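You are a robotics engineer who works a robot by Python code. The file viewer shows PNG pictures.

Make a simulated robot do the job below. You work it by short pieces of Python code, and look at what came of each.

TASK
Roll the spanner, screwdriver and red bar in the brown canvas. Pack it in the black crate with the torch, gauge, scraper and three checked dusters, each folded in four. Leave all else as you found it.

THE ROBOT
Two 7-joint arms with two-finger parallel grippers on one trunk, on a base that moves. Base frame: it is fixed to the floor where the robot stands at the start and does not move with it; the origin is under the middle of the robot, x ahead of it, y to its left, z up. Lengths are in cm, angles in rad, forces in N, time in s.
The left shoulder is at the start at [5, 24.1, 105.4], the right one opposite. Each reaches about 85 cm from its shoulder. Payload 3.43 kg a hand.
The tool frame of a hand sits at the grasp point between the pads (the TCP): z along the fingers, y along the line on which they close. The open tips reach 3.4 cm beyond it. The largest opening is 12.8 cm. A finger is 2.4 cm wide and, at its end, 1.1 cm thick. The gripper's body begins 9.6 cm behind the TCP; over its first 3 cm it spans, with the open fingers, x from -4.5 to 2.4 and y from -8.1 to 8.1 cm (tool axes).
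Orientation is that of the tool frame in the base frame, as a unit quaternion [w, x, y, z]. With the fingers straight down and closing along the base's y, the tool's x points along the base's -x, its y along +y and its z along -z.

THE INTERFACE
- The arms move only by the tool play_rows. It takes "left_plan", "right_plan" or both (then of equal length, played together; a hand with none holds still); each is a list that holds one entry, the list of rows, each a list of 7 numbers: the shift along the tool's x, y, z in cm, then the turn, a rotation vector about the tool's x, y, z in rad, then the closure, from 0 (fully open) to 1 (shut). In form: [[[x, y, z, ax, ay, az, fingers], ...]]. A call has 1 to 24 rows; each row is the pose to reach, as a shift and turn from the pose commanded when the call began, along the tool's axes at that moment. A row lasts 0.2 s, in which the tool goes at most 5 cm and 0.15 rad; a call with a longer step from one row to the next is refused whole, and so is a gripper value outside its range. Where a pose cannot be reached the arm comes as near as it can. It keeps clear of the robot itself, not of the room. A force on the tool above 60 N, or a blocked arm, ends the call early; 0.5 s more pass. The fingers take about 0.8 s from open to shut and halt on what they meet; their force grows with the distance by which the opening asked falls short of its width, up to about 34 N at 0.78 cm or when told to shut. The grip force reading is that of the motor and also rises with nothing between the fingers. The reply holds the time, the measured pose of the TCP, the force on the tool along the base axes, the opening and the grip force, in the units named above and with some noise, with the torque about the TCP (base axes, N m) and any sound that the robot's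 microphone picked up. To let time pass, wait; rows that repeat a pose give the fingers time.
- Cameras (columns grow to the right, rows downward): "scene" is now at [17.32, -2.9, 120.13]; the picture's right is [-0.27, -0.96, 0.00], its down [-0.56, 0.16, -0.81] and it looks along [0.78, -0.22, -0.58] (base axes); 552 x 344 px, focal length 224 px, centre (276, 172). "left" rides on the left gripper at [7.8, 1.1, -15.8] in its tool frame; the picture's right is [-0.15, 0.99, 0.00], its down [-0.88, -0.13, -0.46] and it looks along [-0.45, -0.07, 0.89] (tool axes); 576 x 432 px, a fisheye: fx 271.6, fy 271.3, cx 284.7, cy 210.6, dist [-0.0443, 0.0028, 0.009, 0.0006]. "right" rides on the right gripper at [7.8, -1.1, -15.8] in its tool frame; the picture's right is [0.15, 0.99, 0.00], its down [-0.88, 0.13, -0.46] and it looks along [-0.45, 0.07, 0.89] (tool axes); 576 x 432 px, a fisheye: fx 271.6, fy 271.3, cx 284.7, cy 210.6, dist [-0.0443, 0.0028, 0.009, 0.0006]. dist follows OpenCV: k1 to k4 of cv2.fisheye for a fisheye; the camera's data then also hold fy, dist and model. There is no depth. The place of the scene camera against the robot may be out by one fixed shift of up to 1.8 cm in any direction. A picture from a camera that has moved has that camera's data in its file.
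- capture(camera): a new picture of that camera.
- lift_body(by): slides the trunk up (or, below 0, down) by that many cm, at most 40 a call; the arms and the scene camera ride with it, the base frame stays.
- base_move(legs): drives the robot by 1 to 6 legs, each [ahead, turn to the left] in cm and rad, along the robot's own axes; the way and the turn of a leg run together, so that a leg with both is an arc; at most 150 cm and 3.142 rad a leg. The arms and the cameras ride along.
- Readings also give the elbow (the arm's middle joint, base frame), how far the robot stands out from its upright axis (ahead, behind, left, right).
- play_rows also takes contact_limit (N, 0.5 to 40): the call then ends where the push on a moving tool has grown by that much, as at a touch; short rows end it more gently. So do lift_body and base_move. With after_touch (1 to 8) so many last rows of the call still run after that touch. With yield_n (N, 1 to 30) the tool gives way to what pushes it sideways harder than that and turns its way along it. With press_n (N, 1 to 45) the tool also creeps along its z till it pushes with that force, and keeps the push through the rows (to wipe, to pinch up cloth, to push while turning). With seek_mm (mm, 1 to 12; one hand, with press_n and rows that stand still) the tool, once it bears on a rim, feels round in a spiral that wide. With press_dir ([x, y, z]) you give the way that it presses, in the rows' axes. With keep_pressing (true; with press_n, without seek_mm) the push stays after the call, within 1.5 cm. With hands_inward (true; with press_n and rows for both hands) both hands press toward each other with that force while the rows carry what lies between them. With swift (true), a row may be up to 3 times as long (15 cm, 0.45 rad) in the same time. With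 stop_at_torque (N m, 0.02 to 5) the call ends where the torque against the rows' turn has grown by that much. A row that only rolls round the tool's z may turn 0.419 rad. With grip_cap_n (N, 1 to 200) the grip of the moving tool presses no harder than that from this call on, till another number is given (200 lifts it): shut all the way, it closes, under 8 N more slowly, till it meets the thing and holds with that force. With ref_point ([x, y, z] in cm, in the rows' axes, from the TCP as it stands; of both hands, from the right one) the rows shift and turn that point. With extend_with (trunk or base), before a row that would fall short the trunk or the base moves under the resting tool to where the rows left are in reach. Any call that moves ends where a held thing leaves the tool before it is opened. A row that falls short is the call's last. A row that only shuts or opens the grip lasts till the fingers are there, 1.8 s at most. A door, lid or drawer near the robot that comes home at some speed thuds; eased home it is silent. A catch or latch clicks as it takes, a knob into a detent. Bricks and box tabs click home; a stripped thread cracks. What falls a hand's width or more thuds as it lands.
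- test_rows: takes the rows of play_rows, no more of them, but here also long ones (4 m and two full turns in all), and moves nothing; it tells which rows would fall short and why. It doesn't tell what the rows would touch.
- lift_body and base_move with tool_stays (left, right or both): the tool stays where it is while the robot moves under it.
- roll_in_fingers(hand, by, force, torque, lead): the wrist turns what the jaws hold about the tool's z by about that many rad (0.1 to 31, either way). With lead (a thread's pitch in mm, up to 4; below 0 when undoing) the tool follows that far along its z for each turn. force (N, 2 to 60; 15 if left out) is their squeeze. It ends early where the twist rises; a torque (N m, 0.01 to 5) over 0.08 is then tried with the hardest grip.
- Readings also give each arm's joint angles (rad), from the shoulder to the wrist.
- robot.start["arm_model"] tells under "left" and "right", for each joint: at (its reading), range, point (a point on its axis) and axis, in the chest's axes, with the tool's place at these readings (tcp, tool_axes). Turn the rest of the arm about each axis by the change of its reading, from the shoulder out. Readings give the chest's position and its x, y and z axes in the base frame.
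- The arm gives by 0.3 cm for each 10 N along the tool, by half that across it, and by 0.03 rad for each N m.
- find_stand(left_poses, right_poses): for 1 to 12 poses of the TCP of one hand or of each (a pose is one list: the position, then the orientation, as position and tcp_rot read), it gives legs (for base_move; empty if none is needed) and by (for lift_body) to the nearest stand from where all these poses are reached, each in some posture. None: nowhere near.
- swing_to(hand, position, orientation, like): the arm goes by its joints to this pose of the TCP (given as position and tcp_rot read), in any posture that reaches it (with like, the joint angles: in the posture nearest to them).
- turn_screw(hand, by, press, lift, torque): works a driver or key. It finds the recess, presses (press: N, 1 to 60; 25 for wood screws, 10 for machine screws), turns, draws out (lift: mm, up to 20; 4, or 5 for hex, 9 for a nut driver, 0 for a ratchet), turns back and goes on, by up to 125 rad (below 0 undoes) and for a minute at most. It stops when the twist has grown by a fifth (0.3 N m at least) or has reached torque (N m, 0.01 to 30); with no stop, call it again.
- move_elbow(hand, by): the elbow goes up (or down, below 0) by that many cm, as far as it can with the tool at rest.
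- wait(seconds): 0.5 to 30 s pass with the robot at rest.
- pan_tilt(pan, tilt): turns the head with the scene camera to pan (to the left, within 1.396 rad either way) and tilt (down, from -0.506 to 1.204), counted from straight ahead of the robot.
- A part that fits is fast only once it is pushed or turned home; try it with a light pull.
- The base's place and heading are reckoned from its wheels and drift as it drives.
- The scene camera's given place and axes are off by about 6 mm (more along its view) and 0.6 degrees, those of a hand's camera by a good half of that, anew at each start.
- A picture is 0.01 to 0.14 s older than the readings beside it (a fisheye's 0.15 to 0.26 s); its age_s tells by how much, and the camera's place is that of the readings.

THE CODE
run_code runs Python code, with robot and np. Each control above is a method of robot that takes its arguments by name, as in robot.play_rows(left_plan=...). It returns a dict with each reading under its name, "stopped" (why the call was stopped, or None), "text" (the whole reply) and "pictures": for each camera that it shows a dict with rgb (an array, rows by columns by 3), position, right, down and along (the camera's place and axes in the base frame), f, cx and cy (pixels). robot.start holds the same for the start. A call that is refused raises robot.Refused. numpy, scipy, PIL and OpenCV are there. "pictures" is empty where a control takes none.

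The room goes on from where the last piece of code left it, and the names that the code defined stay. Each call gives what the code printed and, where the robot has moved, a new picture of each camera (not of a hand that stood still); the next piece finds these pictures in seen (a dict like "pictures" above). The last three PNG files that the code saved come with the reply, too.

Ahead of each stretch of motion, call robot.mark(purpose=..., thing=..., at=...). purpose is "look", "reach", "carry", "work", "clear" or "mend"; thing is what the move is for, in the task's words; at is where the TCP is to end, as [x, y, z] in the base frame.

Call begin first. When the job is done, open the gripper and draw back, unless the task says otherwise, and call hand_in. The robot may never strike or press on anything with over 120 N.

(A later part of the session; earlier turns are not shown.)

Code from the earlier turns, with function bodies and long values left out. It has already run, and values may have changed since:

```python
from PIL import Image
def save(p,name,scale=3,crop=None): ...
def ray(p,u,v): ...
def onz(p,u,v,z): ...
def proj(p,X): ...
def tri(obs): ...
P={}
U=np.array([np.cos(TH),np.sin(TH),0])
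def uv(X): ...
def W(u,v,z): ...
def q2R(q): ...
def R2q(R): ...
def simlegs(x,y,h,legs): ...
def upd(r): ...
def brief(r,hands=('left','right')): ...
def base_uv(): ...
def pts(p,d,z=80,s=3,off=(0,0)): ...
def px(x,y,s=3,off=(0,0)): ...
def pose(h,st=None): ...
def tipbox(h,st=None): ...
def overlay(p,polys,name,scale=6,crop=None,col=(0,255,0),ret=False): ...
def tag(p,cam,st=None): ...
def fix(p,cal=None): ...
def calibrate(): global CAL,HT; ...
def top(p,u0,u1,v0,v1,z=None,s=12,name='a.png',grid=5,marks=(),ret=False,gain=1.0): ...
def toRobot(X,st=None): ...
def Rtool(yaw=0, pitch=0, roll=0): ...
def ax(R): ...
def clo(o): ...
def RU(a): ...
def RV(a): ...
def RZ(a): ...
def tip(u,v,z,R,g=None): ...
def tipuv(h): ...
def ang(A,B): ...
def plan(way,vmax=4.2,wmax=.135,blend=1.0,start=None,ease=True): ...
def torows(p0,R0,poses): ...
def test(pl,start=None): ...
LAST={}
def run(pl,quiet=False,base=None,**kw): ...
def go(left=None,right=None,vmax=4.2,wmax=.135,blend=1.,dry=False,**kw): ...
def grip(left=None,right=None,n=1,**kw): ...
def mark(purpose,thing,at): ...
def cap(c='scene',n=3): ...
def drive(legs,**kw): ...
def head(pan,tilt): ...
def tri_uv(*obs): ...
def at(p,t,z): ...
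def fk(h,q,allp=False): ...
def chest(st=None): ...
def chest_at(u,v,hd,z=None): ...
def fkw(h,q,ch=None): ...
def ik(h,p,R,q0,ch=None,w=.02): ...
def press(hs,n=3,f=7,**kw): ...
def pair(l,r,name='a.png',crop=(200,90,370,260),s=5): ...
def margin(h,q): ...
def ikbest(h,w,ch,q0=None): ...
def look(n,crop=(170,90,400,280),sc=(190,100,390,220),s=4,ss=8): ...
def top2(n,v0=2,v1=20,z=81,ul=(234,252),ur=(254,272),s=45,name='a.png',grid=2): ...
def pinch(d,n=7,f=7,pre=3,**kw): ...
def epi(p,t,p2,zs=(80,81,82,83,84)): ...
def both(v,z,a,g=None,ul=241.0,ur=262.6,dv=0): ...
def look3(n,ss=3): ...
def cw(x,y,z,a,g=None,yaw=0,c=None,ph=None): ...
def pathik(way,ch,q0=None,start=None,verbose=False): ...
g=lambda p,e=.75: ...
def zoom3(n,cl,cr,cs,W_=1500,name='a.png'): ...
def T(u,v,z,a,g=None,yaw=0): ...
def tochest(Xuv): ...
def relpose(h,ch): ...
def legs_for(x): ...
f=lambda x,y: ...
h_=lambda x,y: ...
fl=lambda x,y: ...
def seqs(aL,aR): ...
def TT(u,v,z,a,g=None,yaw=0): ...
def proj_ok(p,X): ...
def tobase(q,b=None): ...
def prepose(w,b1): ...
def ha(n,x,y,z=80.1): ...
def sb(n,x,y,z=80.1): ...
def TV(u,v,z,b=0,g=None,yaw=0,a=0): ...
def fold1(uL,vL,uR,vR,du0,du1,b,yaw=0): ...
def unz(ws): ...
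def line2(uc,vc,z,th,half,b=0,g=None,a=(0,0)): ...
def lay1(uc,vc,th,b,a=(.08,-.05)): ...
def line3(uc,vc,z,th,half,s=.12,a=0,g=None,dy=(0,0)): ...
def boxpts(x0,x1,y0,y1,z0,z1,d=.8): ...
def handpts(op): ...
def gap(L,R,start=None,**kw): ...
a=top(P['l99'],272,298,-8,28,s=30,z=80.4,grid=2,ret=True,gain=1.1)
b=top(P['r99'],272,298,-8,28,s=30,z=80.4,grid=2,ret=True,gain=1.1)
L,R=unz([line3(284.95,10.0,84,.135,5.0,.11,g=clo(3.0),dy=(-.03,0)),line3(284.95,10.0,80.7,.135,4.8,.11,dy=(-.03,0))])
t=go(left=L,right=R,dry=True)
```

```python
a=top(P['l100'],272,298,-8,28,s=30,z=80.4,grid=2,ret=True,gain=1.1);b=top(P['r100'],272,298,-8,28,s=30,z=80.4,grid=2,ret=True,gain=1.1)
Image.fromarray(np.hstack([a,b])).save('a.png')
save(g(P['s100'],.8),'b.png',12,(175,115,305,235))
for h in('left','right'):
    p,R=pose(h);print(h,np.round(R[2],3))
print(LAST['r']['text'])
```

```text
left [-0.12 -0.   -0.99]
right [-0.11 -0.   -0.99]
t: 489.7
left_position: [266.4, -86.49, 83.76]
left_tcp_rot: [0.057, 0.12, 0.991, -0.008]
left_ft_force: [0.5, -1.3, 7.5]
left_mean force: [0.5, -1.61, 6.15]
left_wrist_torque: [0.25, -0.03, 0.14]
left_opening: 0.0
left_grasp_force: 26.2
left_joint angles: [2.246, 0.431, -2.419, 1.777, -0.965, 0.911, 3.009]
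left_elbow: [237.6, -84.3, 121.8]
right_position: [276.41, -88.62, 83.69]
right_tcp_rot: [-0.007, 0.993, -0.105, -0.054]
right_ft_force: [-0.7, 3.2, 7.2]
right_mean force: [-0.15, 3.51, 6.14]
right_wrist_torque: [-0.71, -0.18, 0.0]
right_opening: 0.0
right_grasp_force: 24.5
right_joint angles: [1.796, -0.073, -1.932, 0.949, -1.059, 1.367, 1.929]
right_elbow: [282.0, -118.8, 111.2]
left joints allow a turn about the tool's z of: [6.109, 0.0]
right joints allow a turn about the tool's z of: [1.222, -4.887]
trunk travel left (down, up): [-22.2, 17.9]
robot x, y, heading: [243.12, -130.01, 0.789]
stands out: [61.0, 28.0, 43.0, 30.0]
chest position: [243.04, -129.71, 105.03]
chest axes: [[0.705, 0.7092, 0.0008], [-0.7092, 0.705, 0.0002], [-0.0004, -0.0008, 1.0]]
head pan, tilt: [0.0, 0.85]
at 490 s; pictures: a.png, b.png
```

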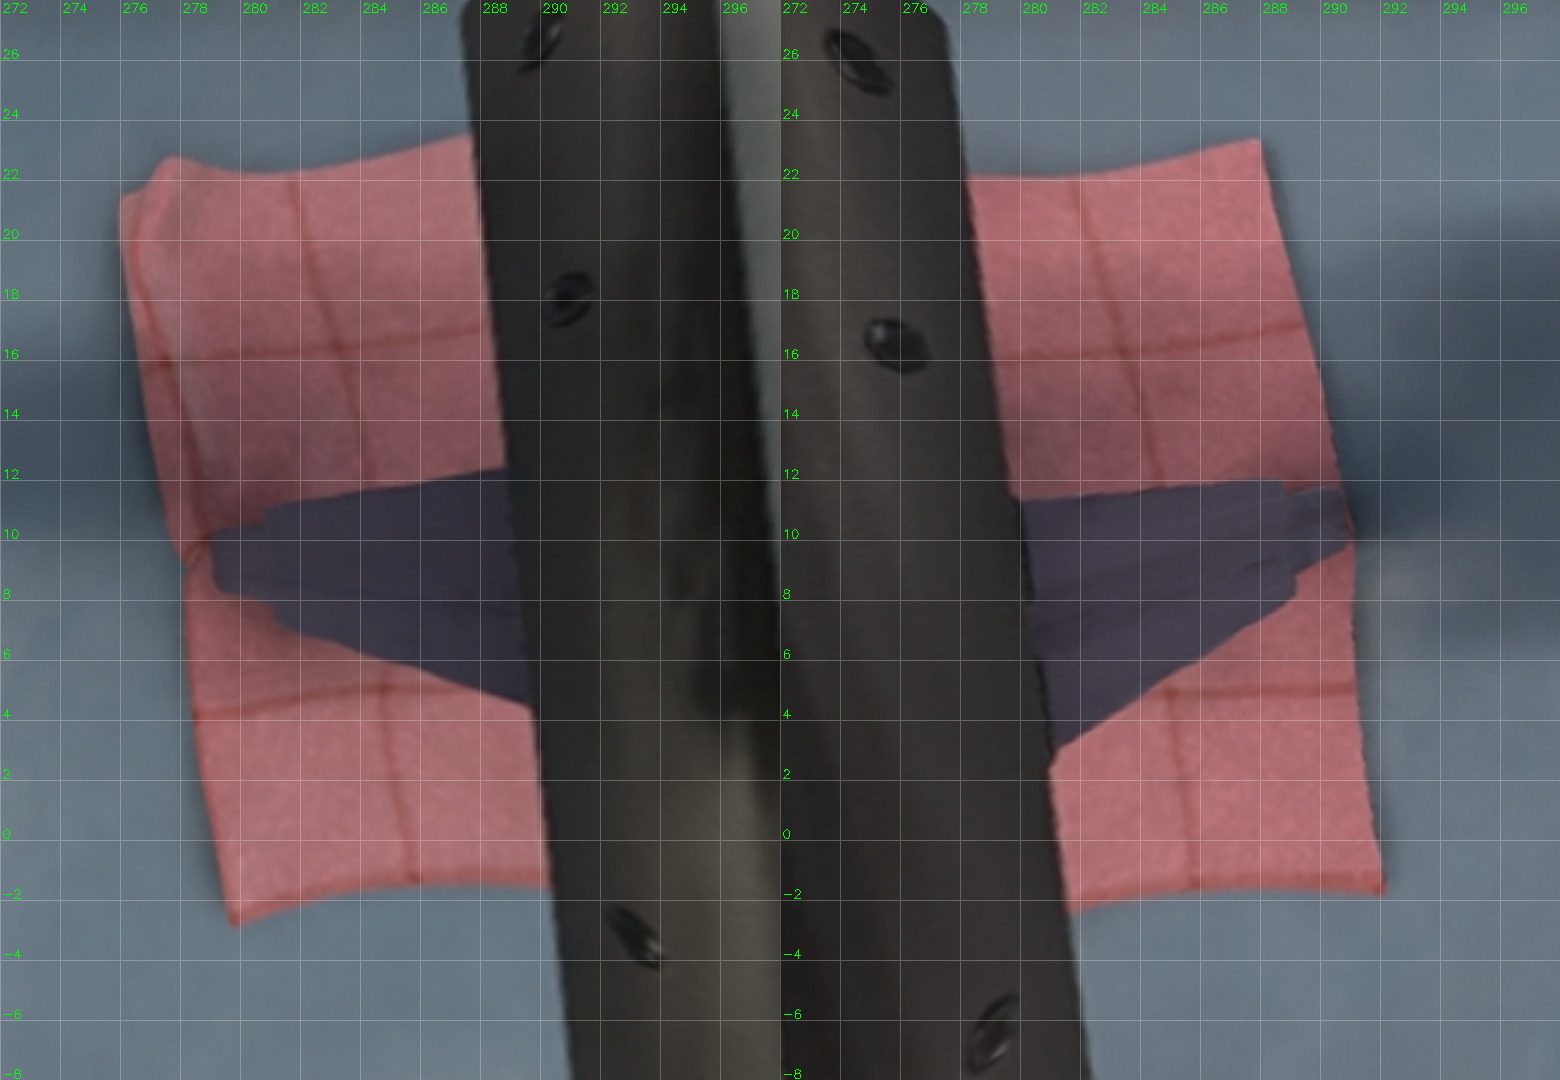

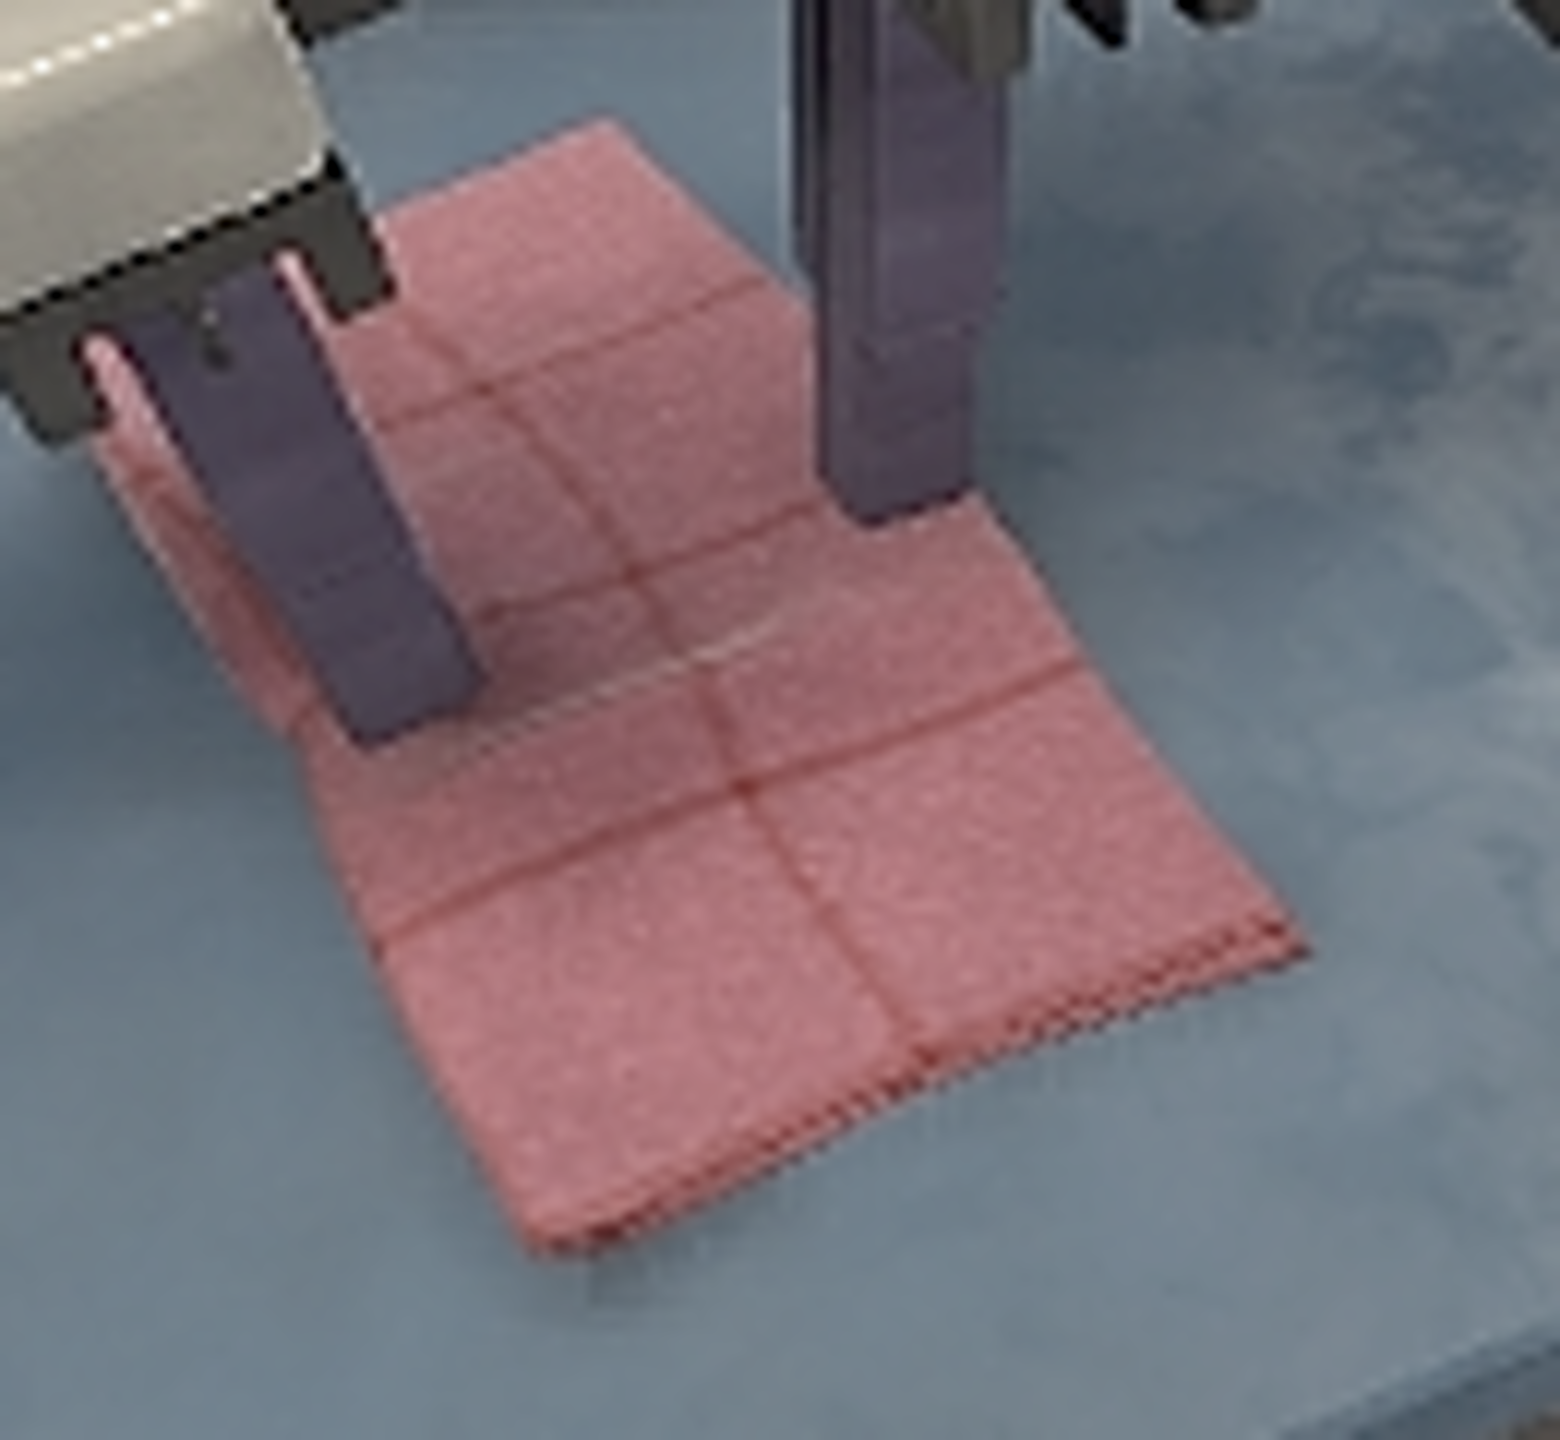

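```python
L,R=unz([line3(284.7,10.05,82.3,.125,5.2,.08,g=clo(1.0),dy=(-.04,0)),line3(284.6,10.05,82.6,.12,5.6,.02,g=clo(4.4),dy=(-.06,0))])
L2,R2=unz([line3(284.6,10.05,80.5,.12,5.6,.02,dy=(-.06,0))])
print(gap(L+L2,R+R2,vmax=1));t=go(left=L+L2,right=R+R2,dry=True,vmax=1)
```

```text
[3.4 3.4 3.1 2.  1.7 1.7 1.7]
7 rows; every row is in reach
at 490 s; pictures: scene
```

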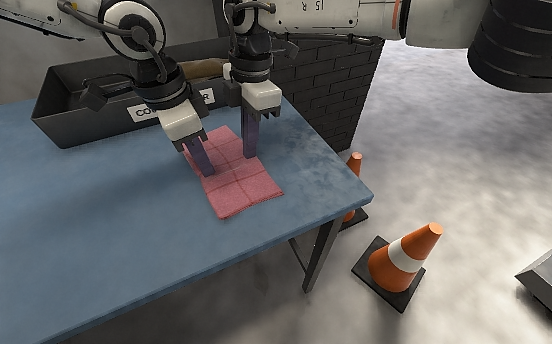

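```python
mark('mend','pink checked duster',R[-1][0])
r=go(left=L,right=R,vmax=.8)
look3(101)
a=top(P['l101'],272,298,-8,28,s=30,z=80.4,grid=2,ret=True,gain=1.1);b=top(P['r101'],272,298,-8,28,s=30,z=80.4,grid=2,ret=True,gain=1.1)
Image.fromarray(np.hstack([a,b])).save('a.png')
```

```text
t=491.1 stop=None
  left joints allow a turn about the tool's z of: [2.618, -0.175]
  right joints allow a turn about the tool's z of: [1.047, -2.618]
 left tip=[279.03   9.39  82.33] err=[-0.01 -0.   -0.27]/0.007 F=[ 1.24 -0.19 -0.1 ] open=4.40 grip=0.1 q=[ 2.28  0.4  -2.4   1.73 -0.93  1.04  2.96]
 right tip=[290.1   10.78  82.36] err=[-0.07  0.07 -0.24]/0.007 F=[-3.84  0.63  2.1 ] open=4.36 grip=0.1 q=[ 1.85 -0.12 -1.95  0.93 -1.08  1.42  1.98]
at 491 s; pictures: scene, right, left, b.png, a.png
```

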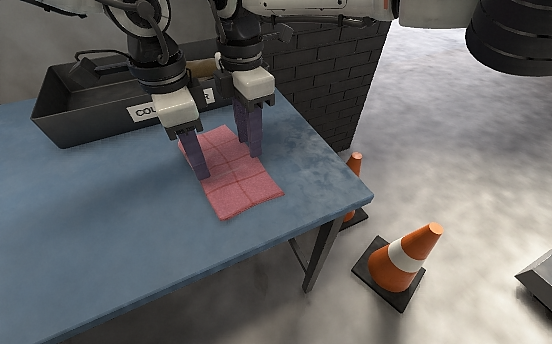

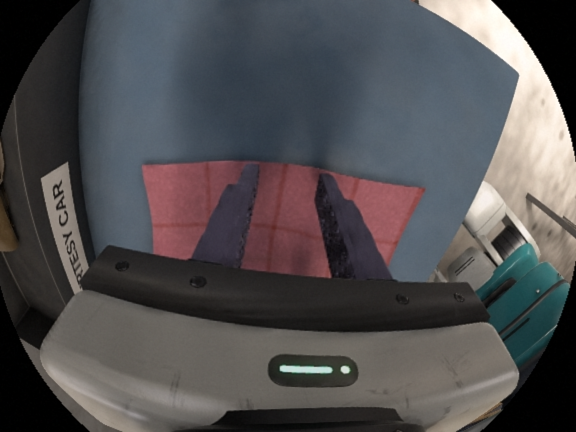

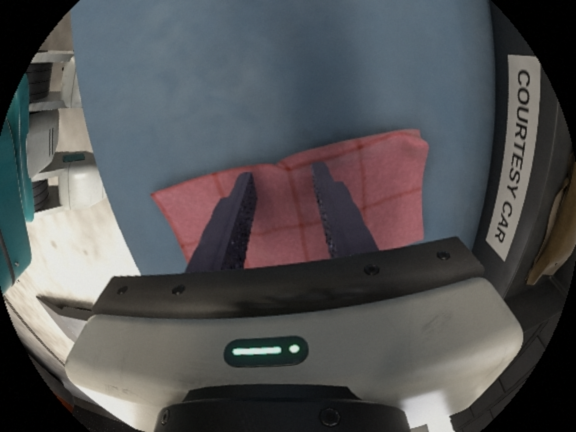

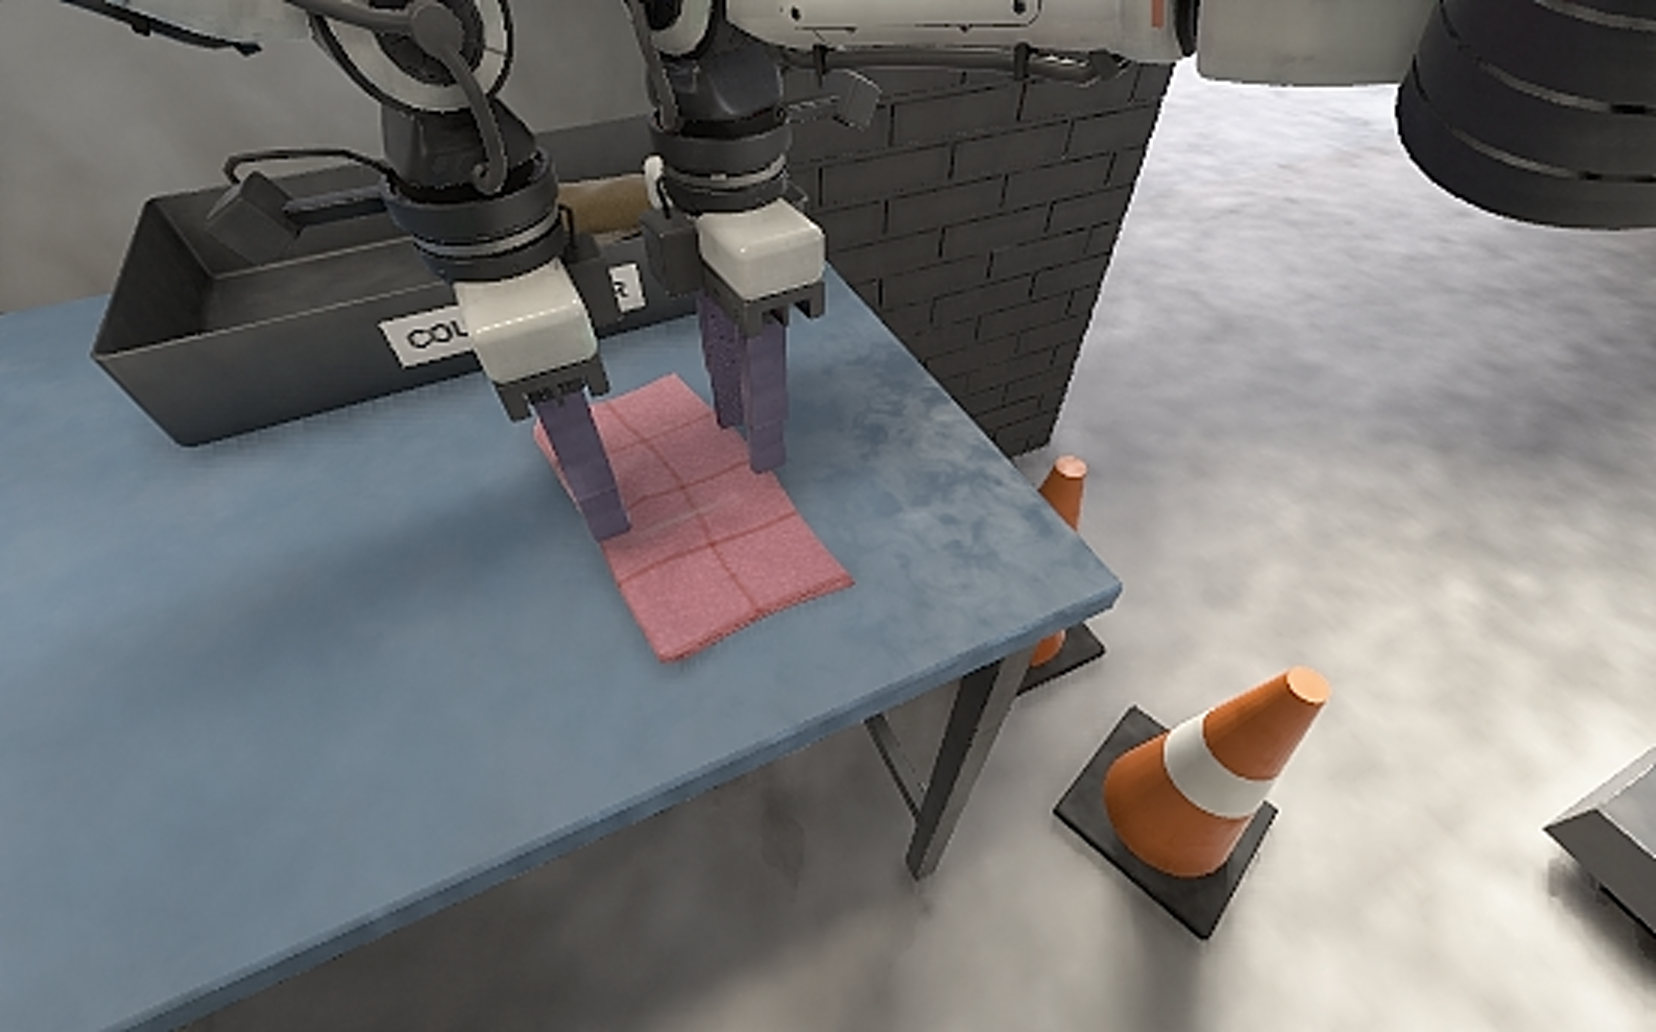

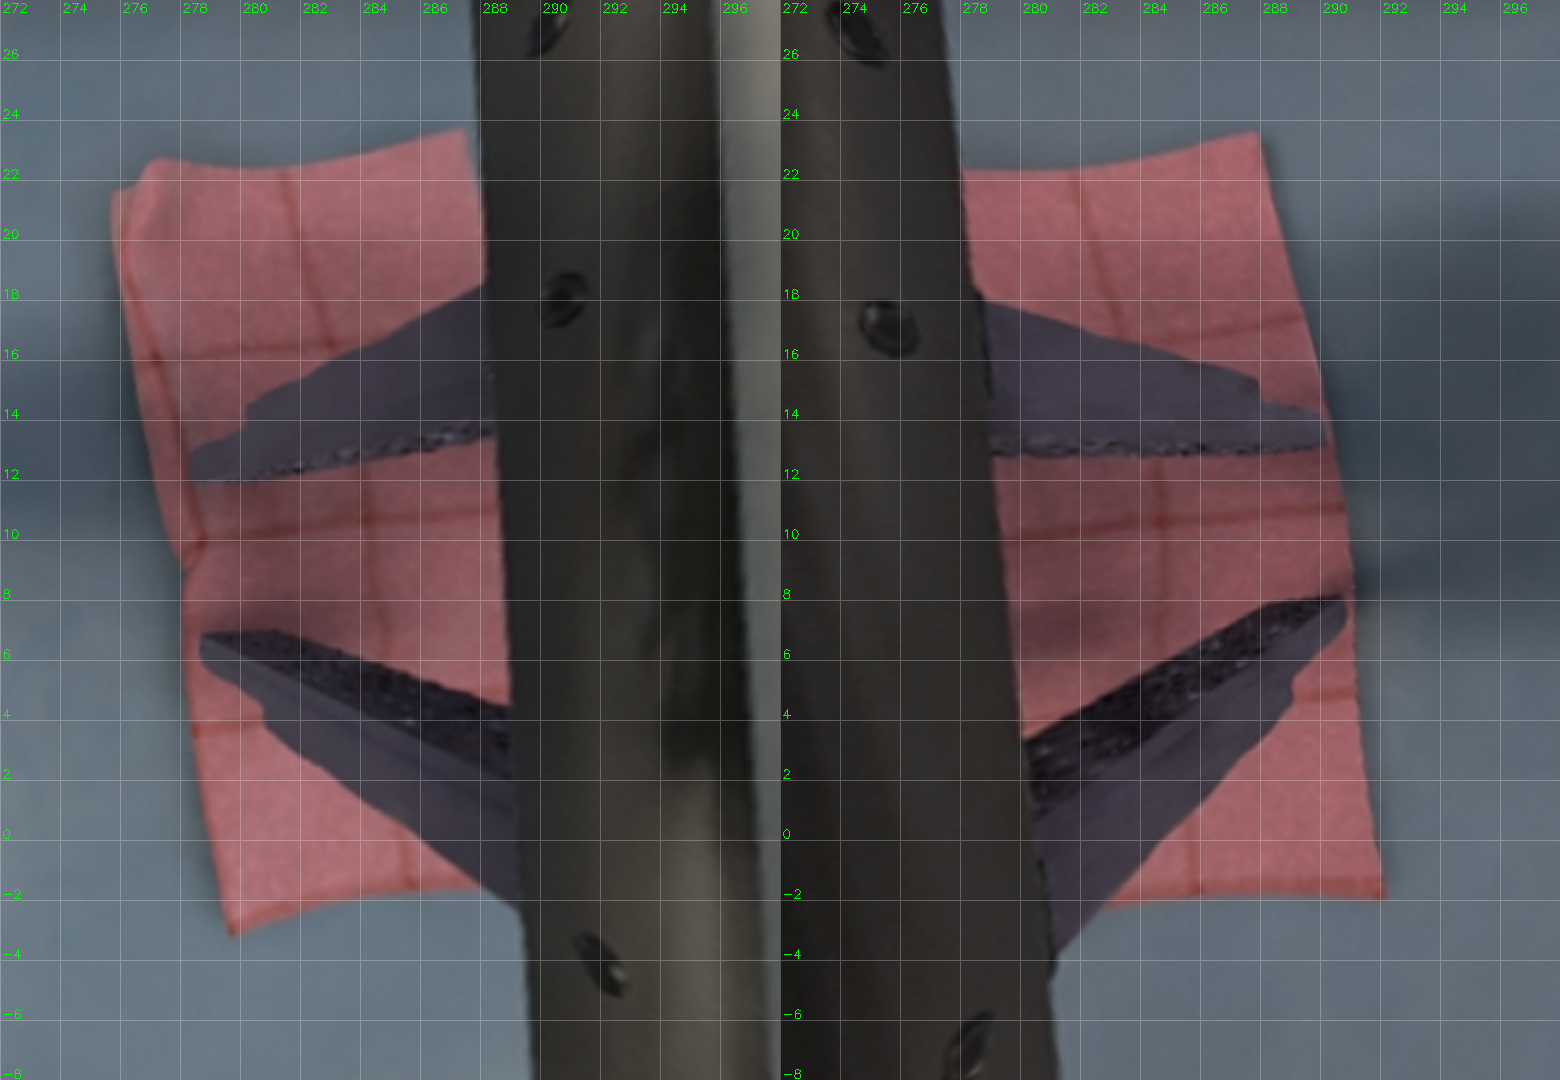

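```python
L2,R2=unz([line3(284.4,10.4,80.55,.09,5.5,.02,dy=(-.03,0))])
mark('mend','pink checked duster',R2[-1][0])
r=go(left=L2,right=R2,vmax=.8)
r=pinch({'left':U*0,'right':U*0},f=11,pre=3,grip_cap_n=30)
look3(102)
```

```text
t=492.3 stop=None
  left joints allow a turn about the tool's z of: [2.618, -0.175]
  right joints allow a turn about the tool's z of: [1.047, -2.618]
 left tip=[278.92   9.98  80.55] err=[0.02 0.07 0.  ]/0.006 F=[ 0.66 -1.25  0.4 ] open=4.40 grip=0.1 q=[ 2.23  0.39 -2.41  1.71 -0.94  1.02  2.94]
 right tip=[289.92  10.91  80.62] err=[ 0.04 -0.    0.07]/0.007 F=[-2.28  1.3   2.7 ] open=4.36 grip=0.1 q=[ 1.83 -0.12 -1.97  0.95 -1.09  1.38  2.01]
t=495.4 stop=None
  left_mean force: [0.44, -0.26, 10.16]
  right_mean force: [-1.77, 2.3, 9.13]
  left joints allow a turn about the tool's z of: [2.618, -0.175]
  right joints allow a turn about the tool's z of: [1.047, -2.618]
 left tip=[279.09   9.96  80.25] err=[ 0.13 -0.05 -0.3 ]/0.012 F=[ 0.53  0.3  11.2 ] open=0.20 grip=34.0 q=[ 2.23  0.39 -2.42  1.72 -0.95  1.    2.94]
 right tip=[289.79  10.87  80.25] err=[-0.12 -0.03 -0.37]/0.006 F=[-2.75  2.3  10.7 ] open=0.44 grip=33.3 q=[ 1.81 -0.12 -1.97  0.94 -1.09  1.38  2.  ]
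at 495 s; pictures: scene, right, left, b.png, a.png
```

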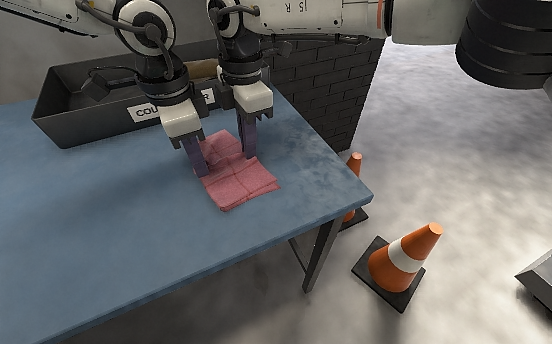

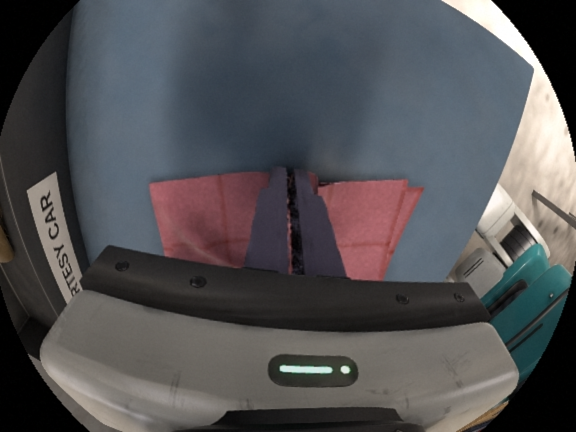

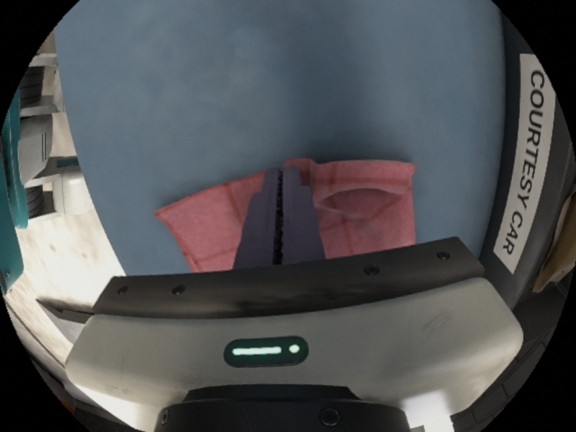

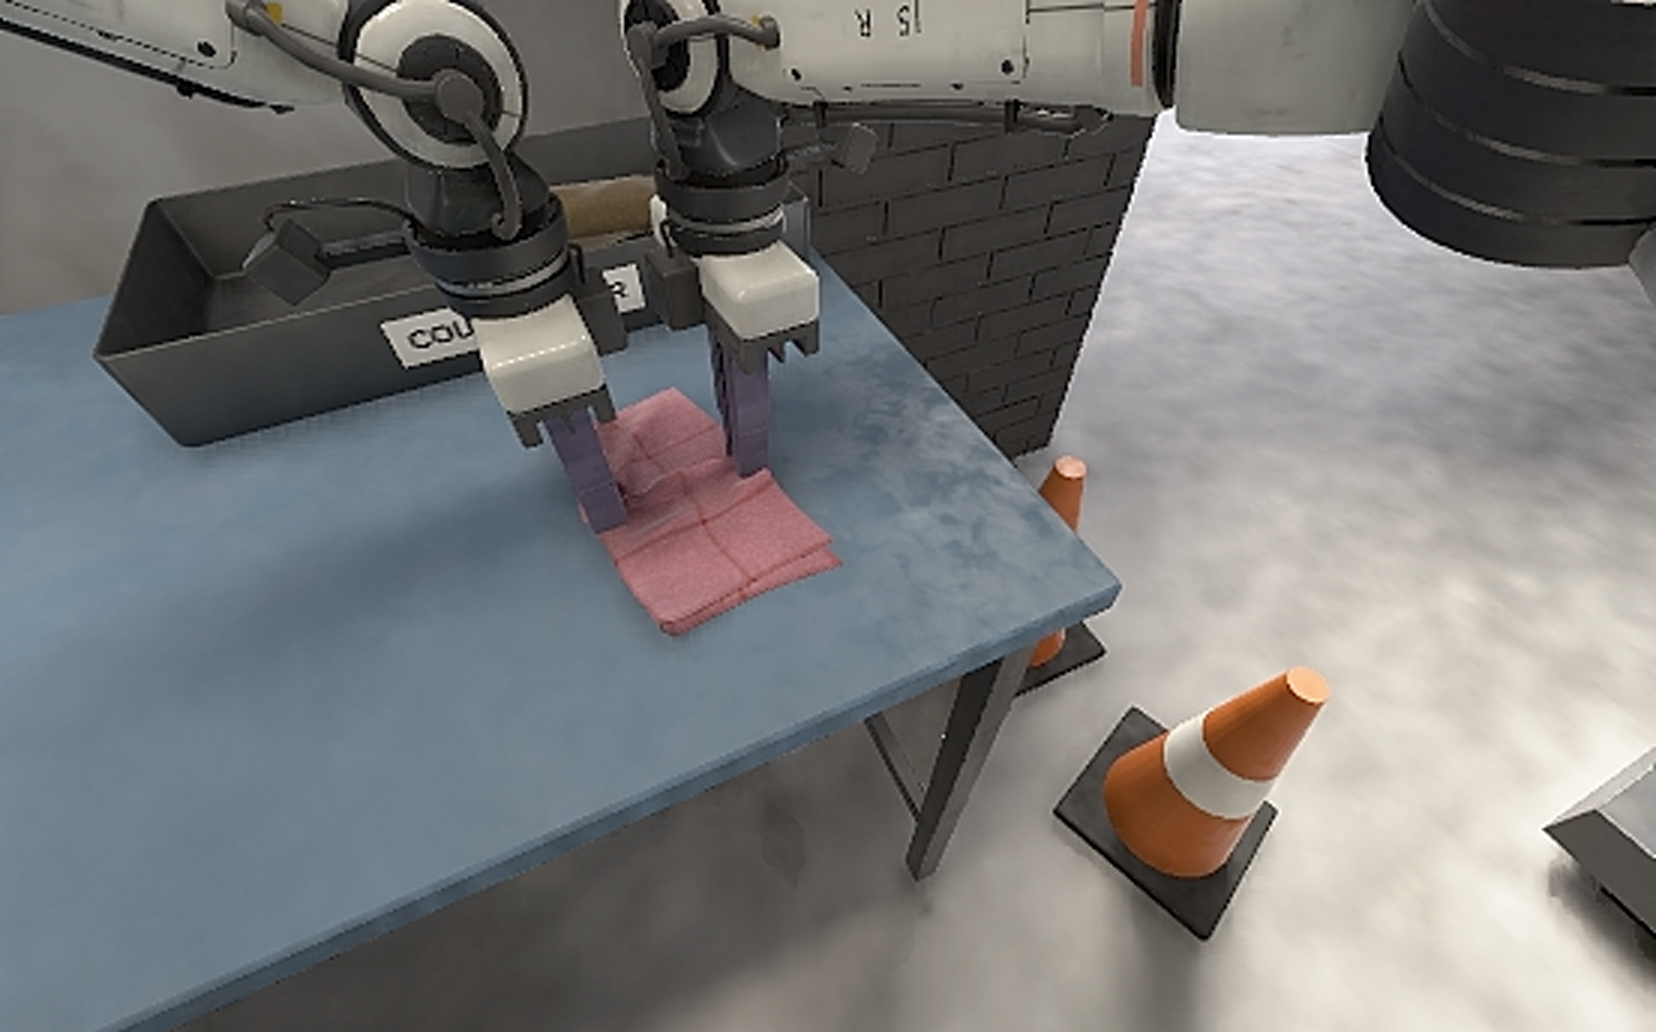

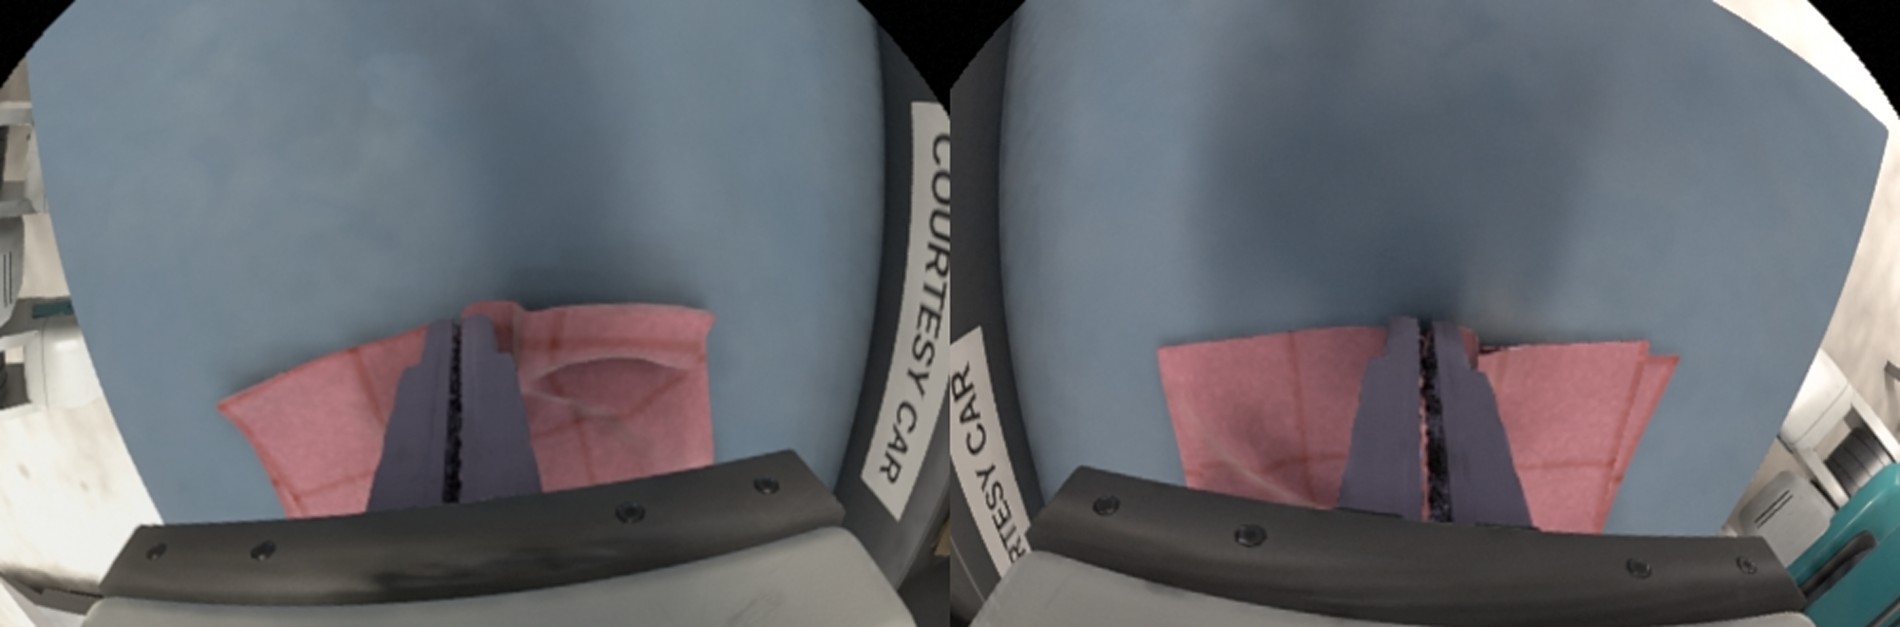

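```python
L,R=unz([line3(284.4,10.4,85,.09,5.4,.04,dy=(-.04,0)),line3(284,10,95,.05,5.45,.06,dy=(-.04,0))])
t=go(left=L,right=R,vmax=2.2,dry=True)
if 'short' not in t['text']:
    mark('work','pink checked duster',R[-1][0])
    r=go(left=L,right=R,vmax=2.2)
    look3(103)
```

```text
9 rows; every row is in reach
t=497.6 stop=None
  left joints allow a turn about the tool's z of: [5.934, -0.349]
  right joints allow a turn about the tool's z of: [1.047, -5.061]
 left tip=[278.52   9.86  94.56] err=[-0.01  0.16 -0.43]/0.010 F=[2.68 0.23 0.6 ] open=0.20 grip=34.0 q=[ 2.44  0.47 -2.28  1.61 -0.79  1.33  2.8 ]
 right tip=[289.44  10.33  94.46] err=[-0.01  0.06 -0.54]/0.004 F=[-4.82  1.87  0.7 ] open=0.40 grip=33.1 q=[ 2.01 -0.15 -1.84  0.77 -0.98  1.65  1.98]
at 499 s; pictures: scene, right, left, b.png, a.png
```

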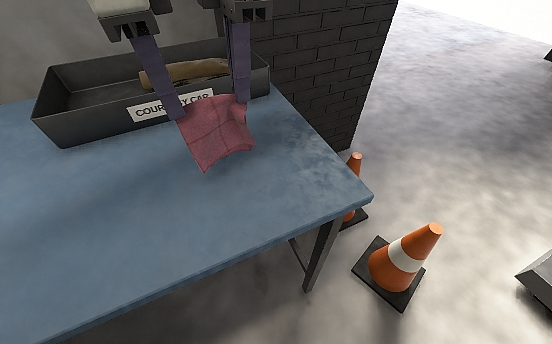

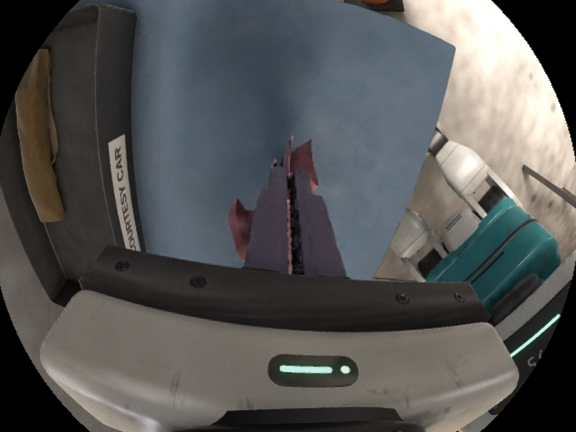

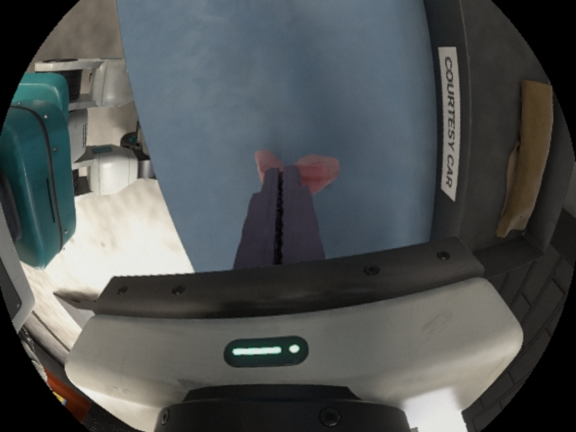

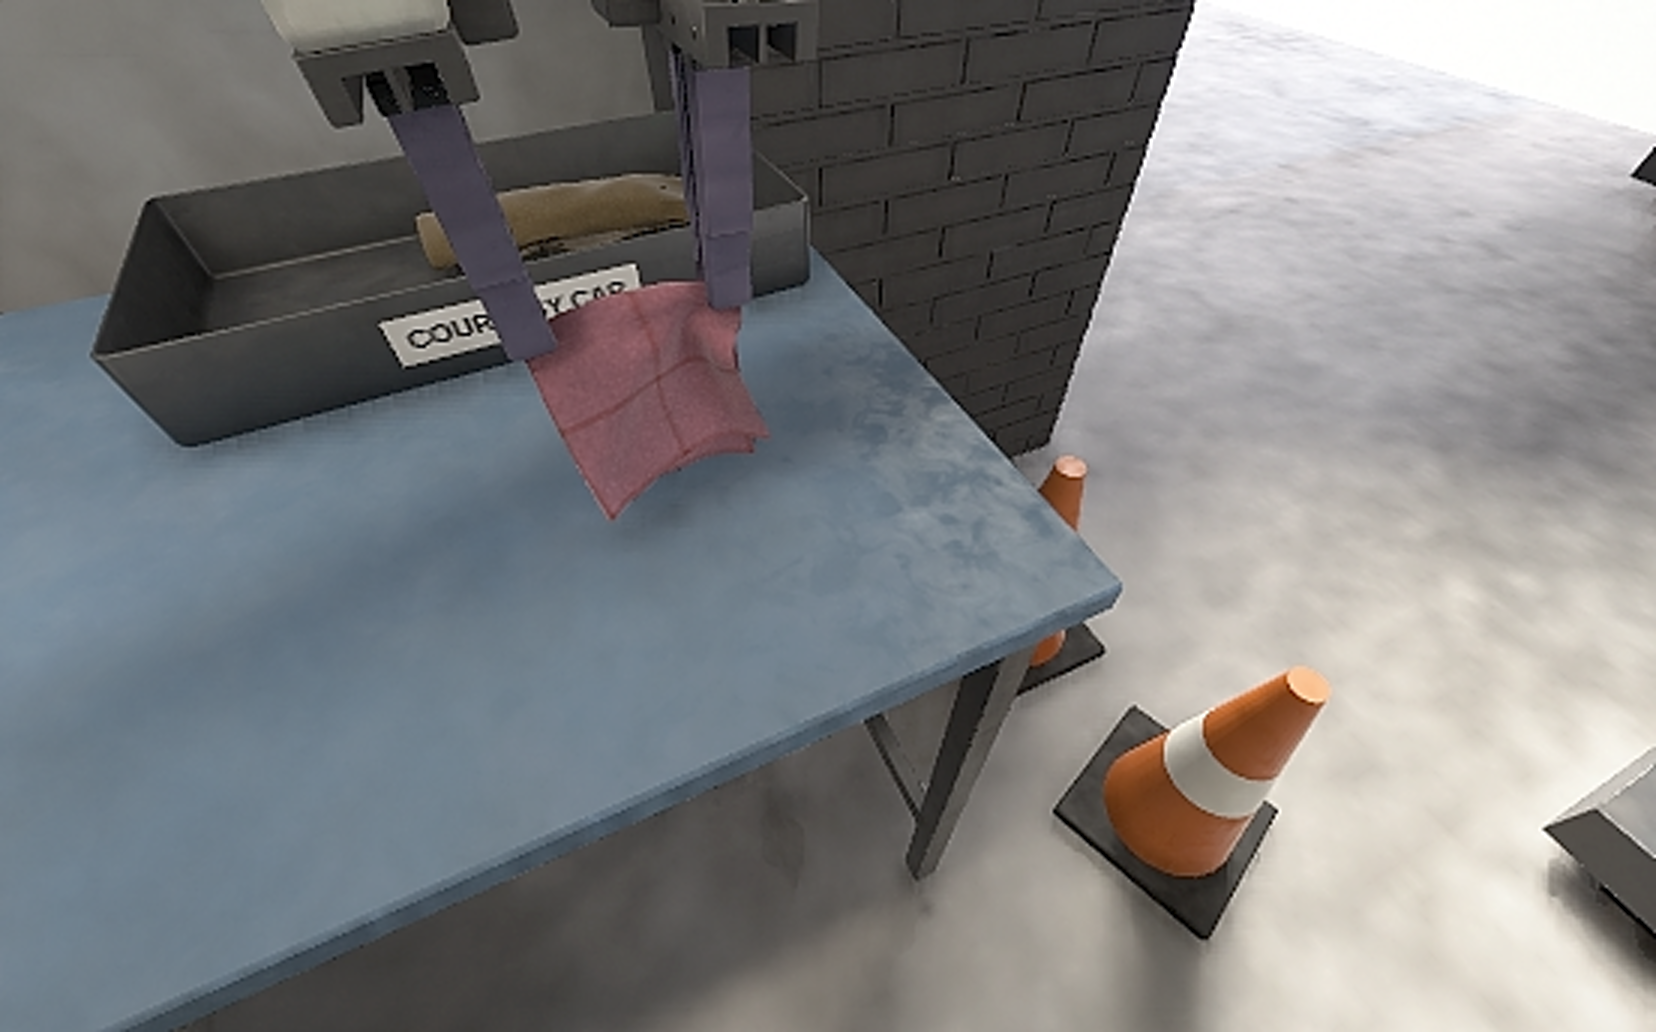

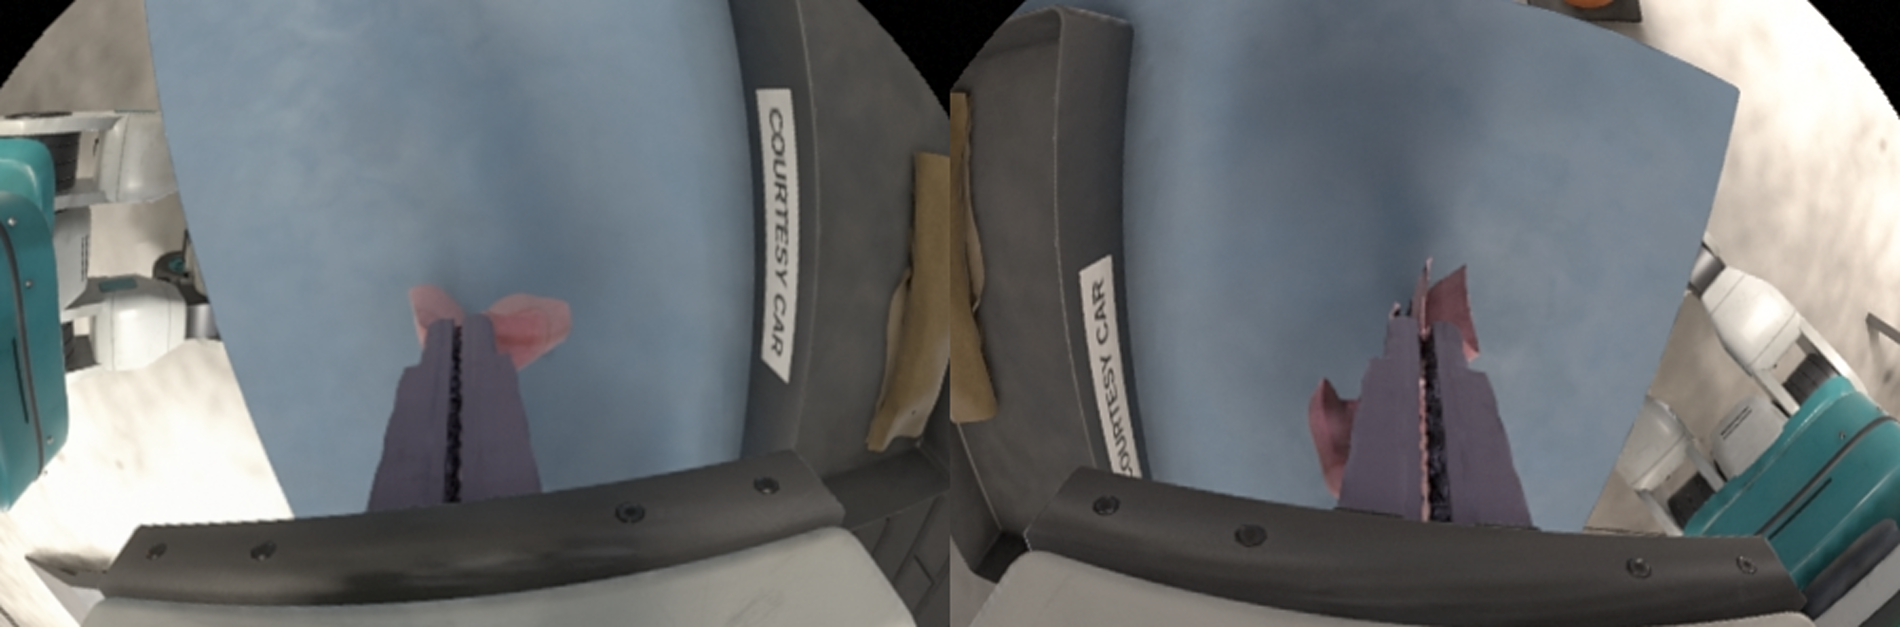

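```python
legs=[[7,0],[3,.28]]
b1=simlegs(*base_uv(),legs)[-1];print(b1)
mark('carry','pink checked duster',W(279,21,98))
r=drive(legs)
head(-.05,.72)
print(tipuv('left'),tipuv('right'))
look3(104)
```

```text
(np.float64(276.7), np.float64(-30.4), np.float64(1.416))
t=501.3 stop=None
base [276.35 -30.09   1.42] [59.0, 28.0, 44.0, 30.0]
[268.44  18.59  94.49] [278.8   22.01  94.42]
at 504 s; pictures: scene, right, left, b.png, a.png
```

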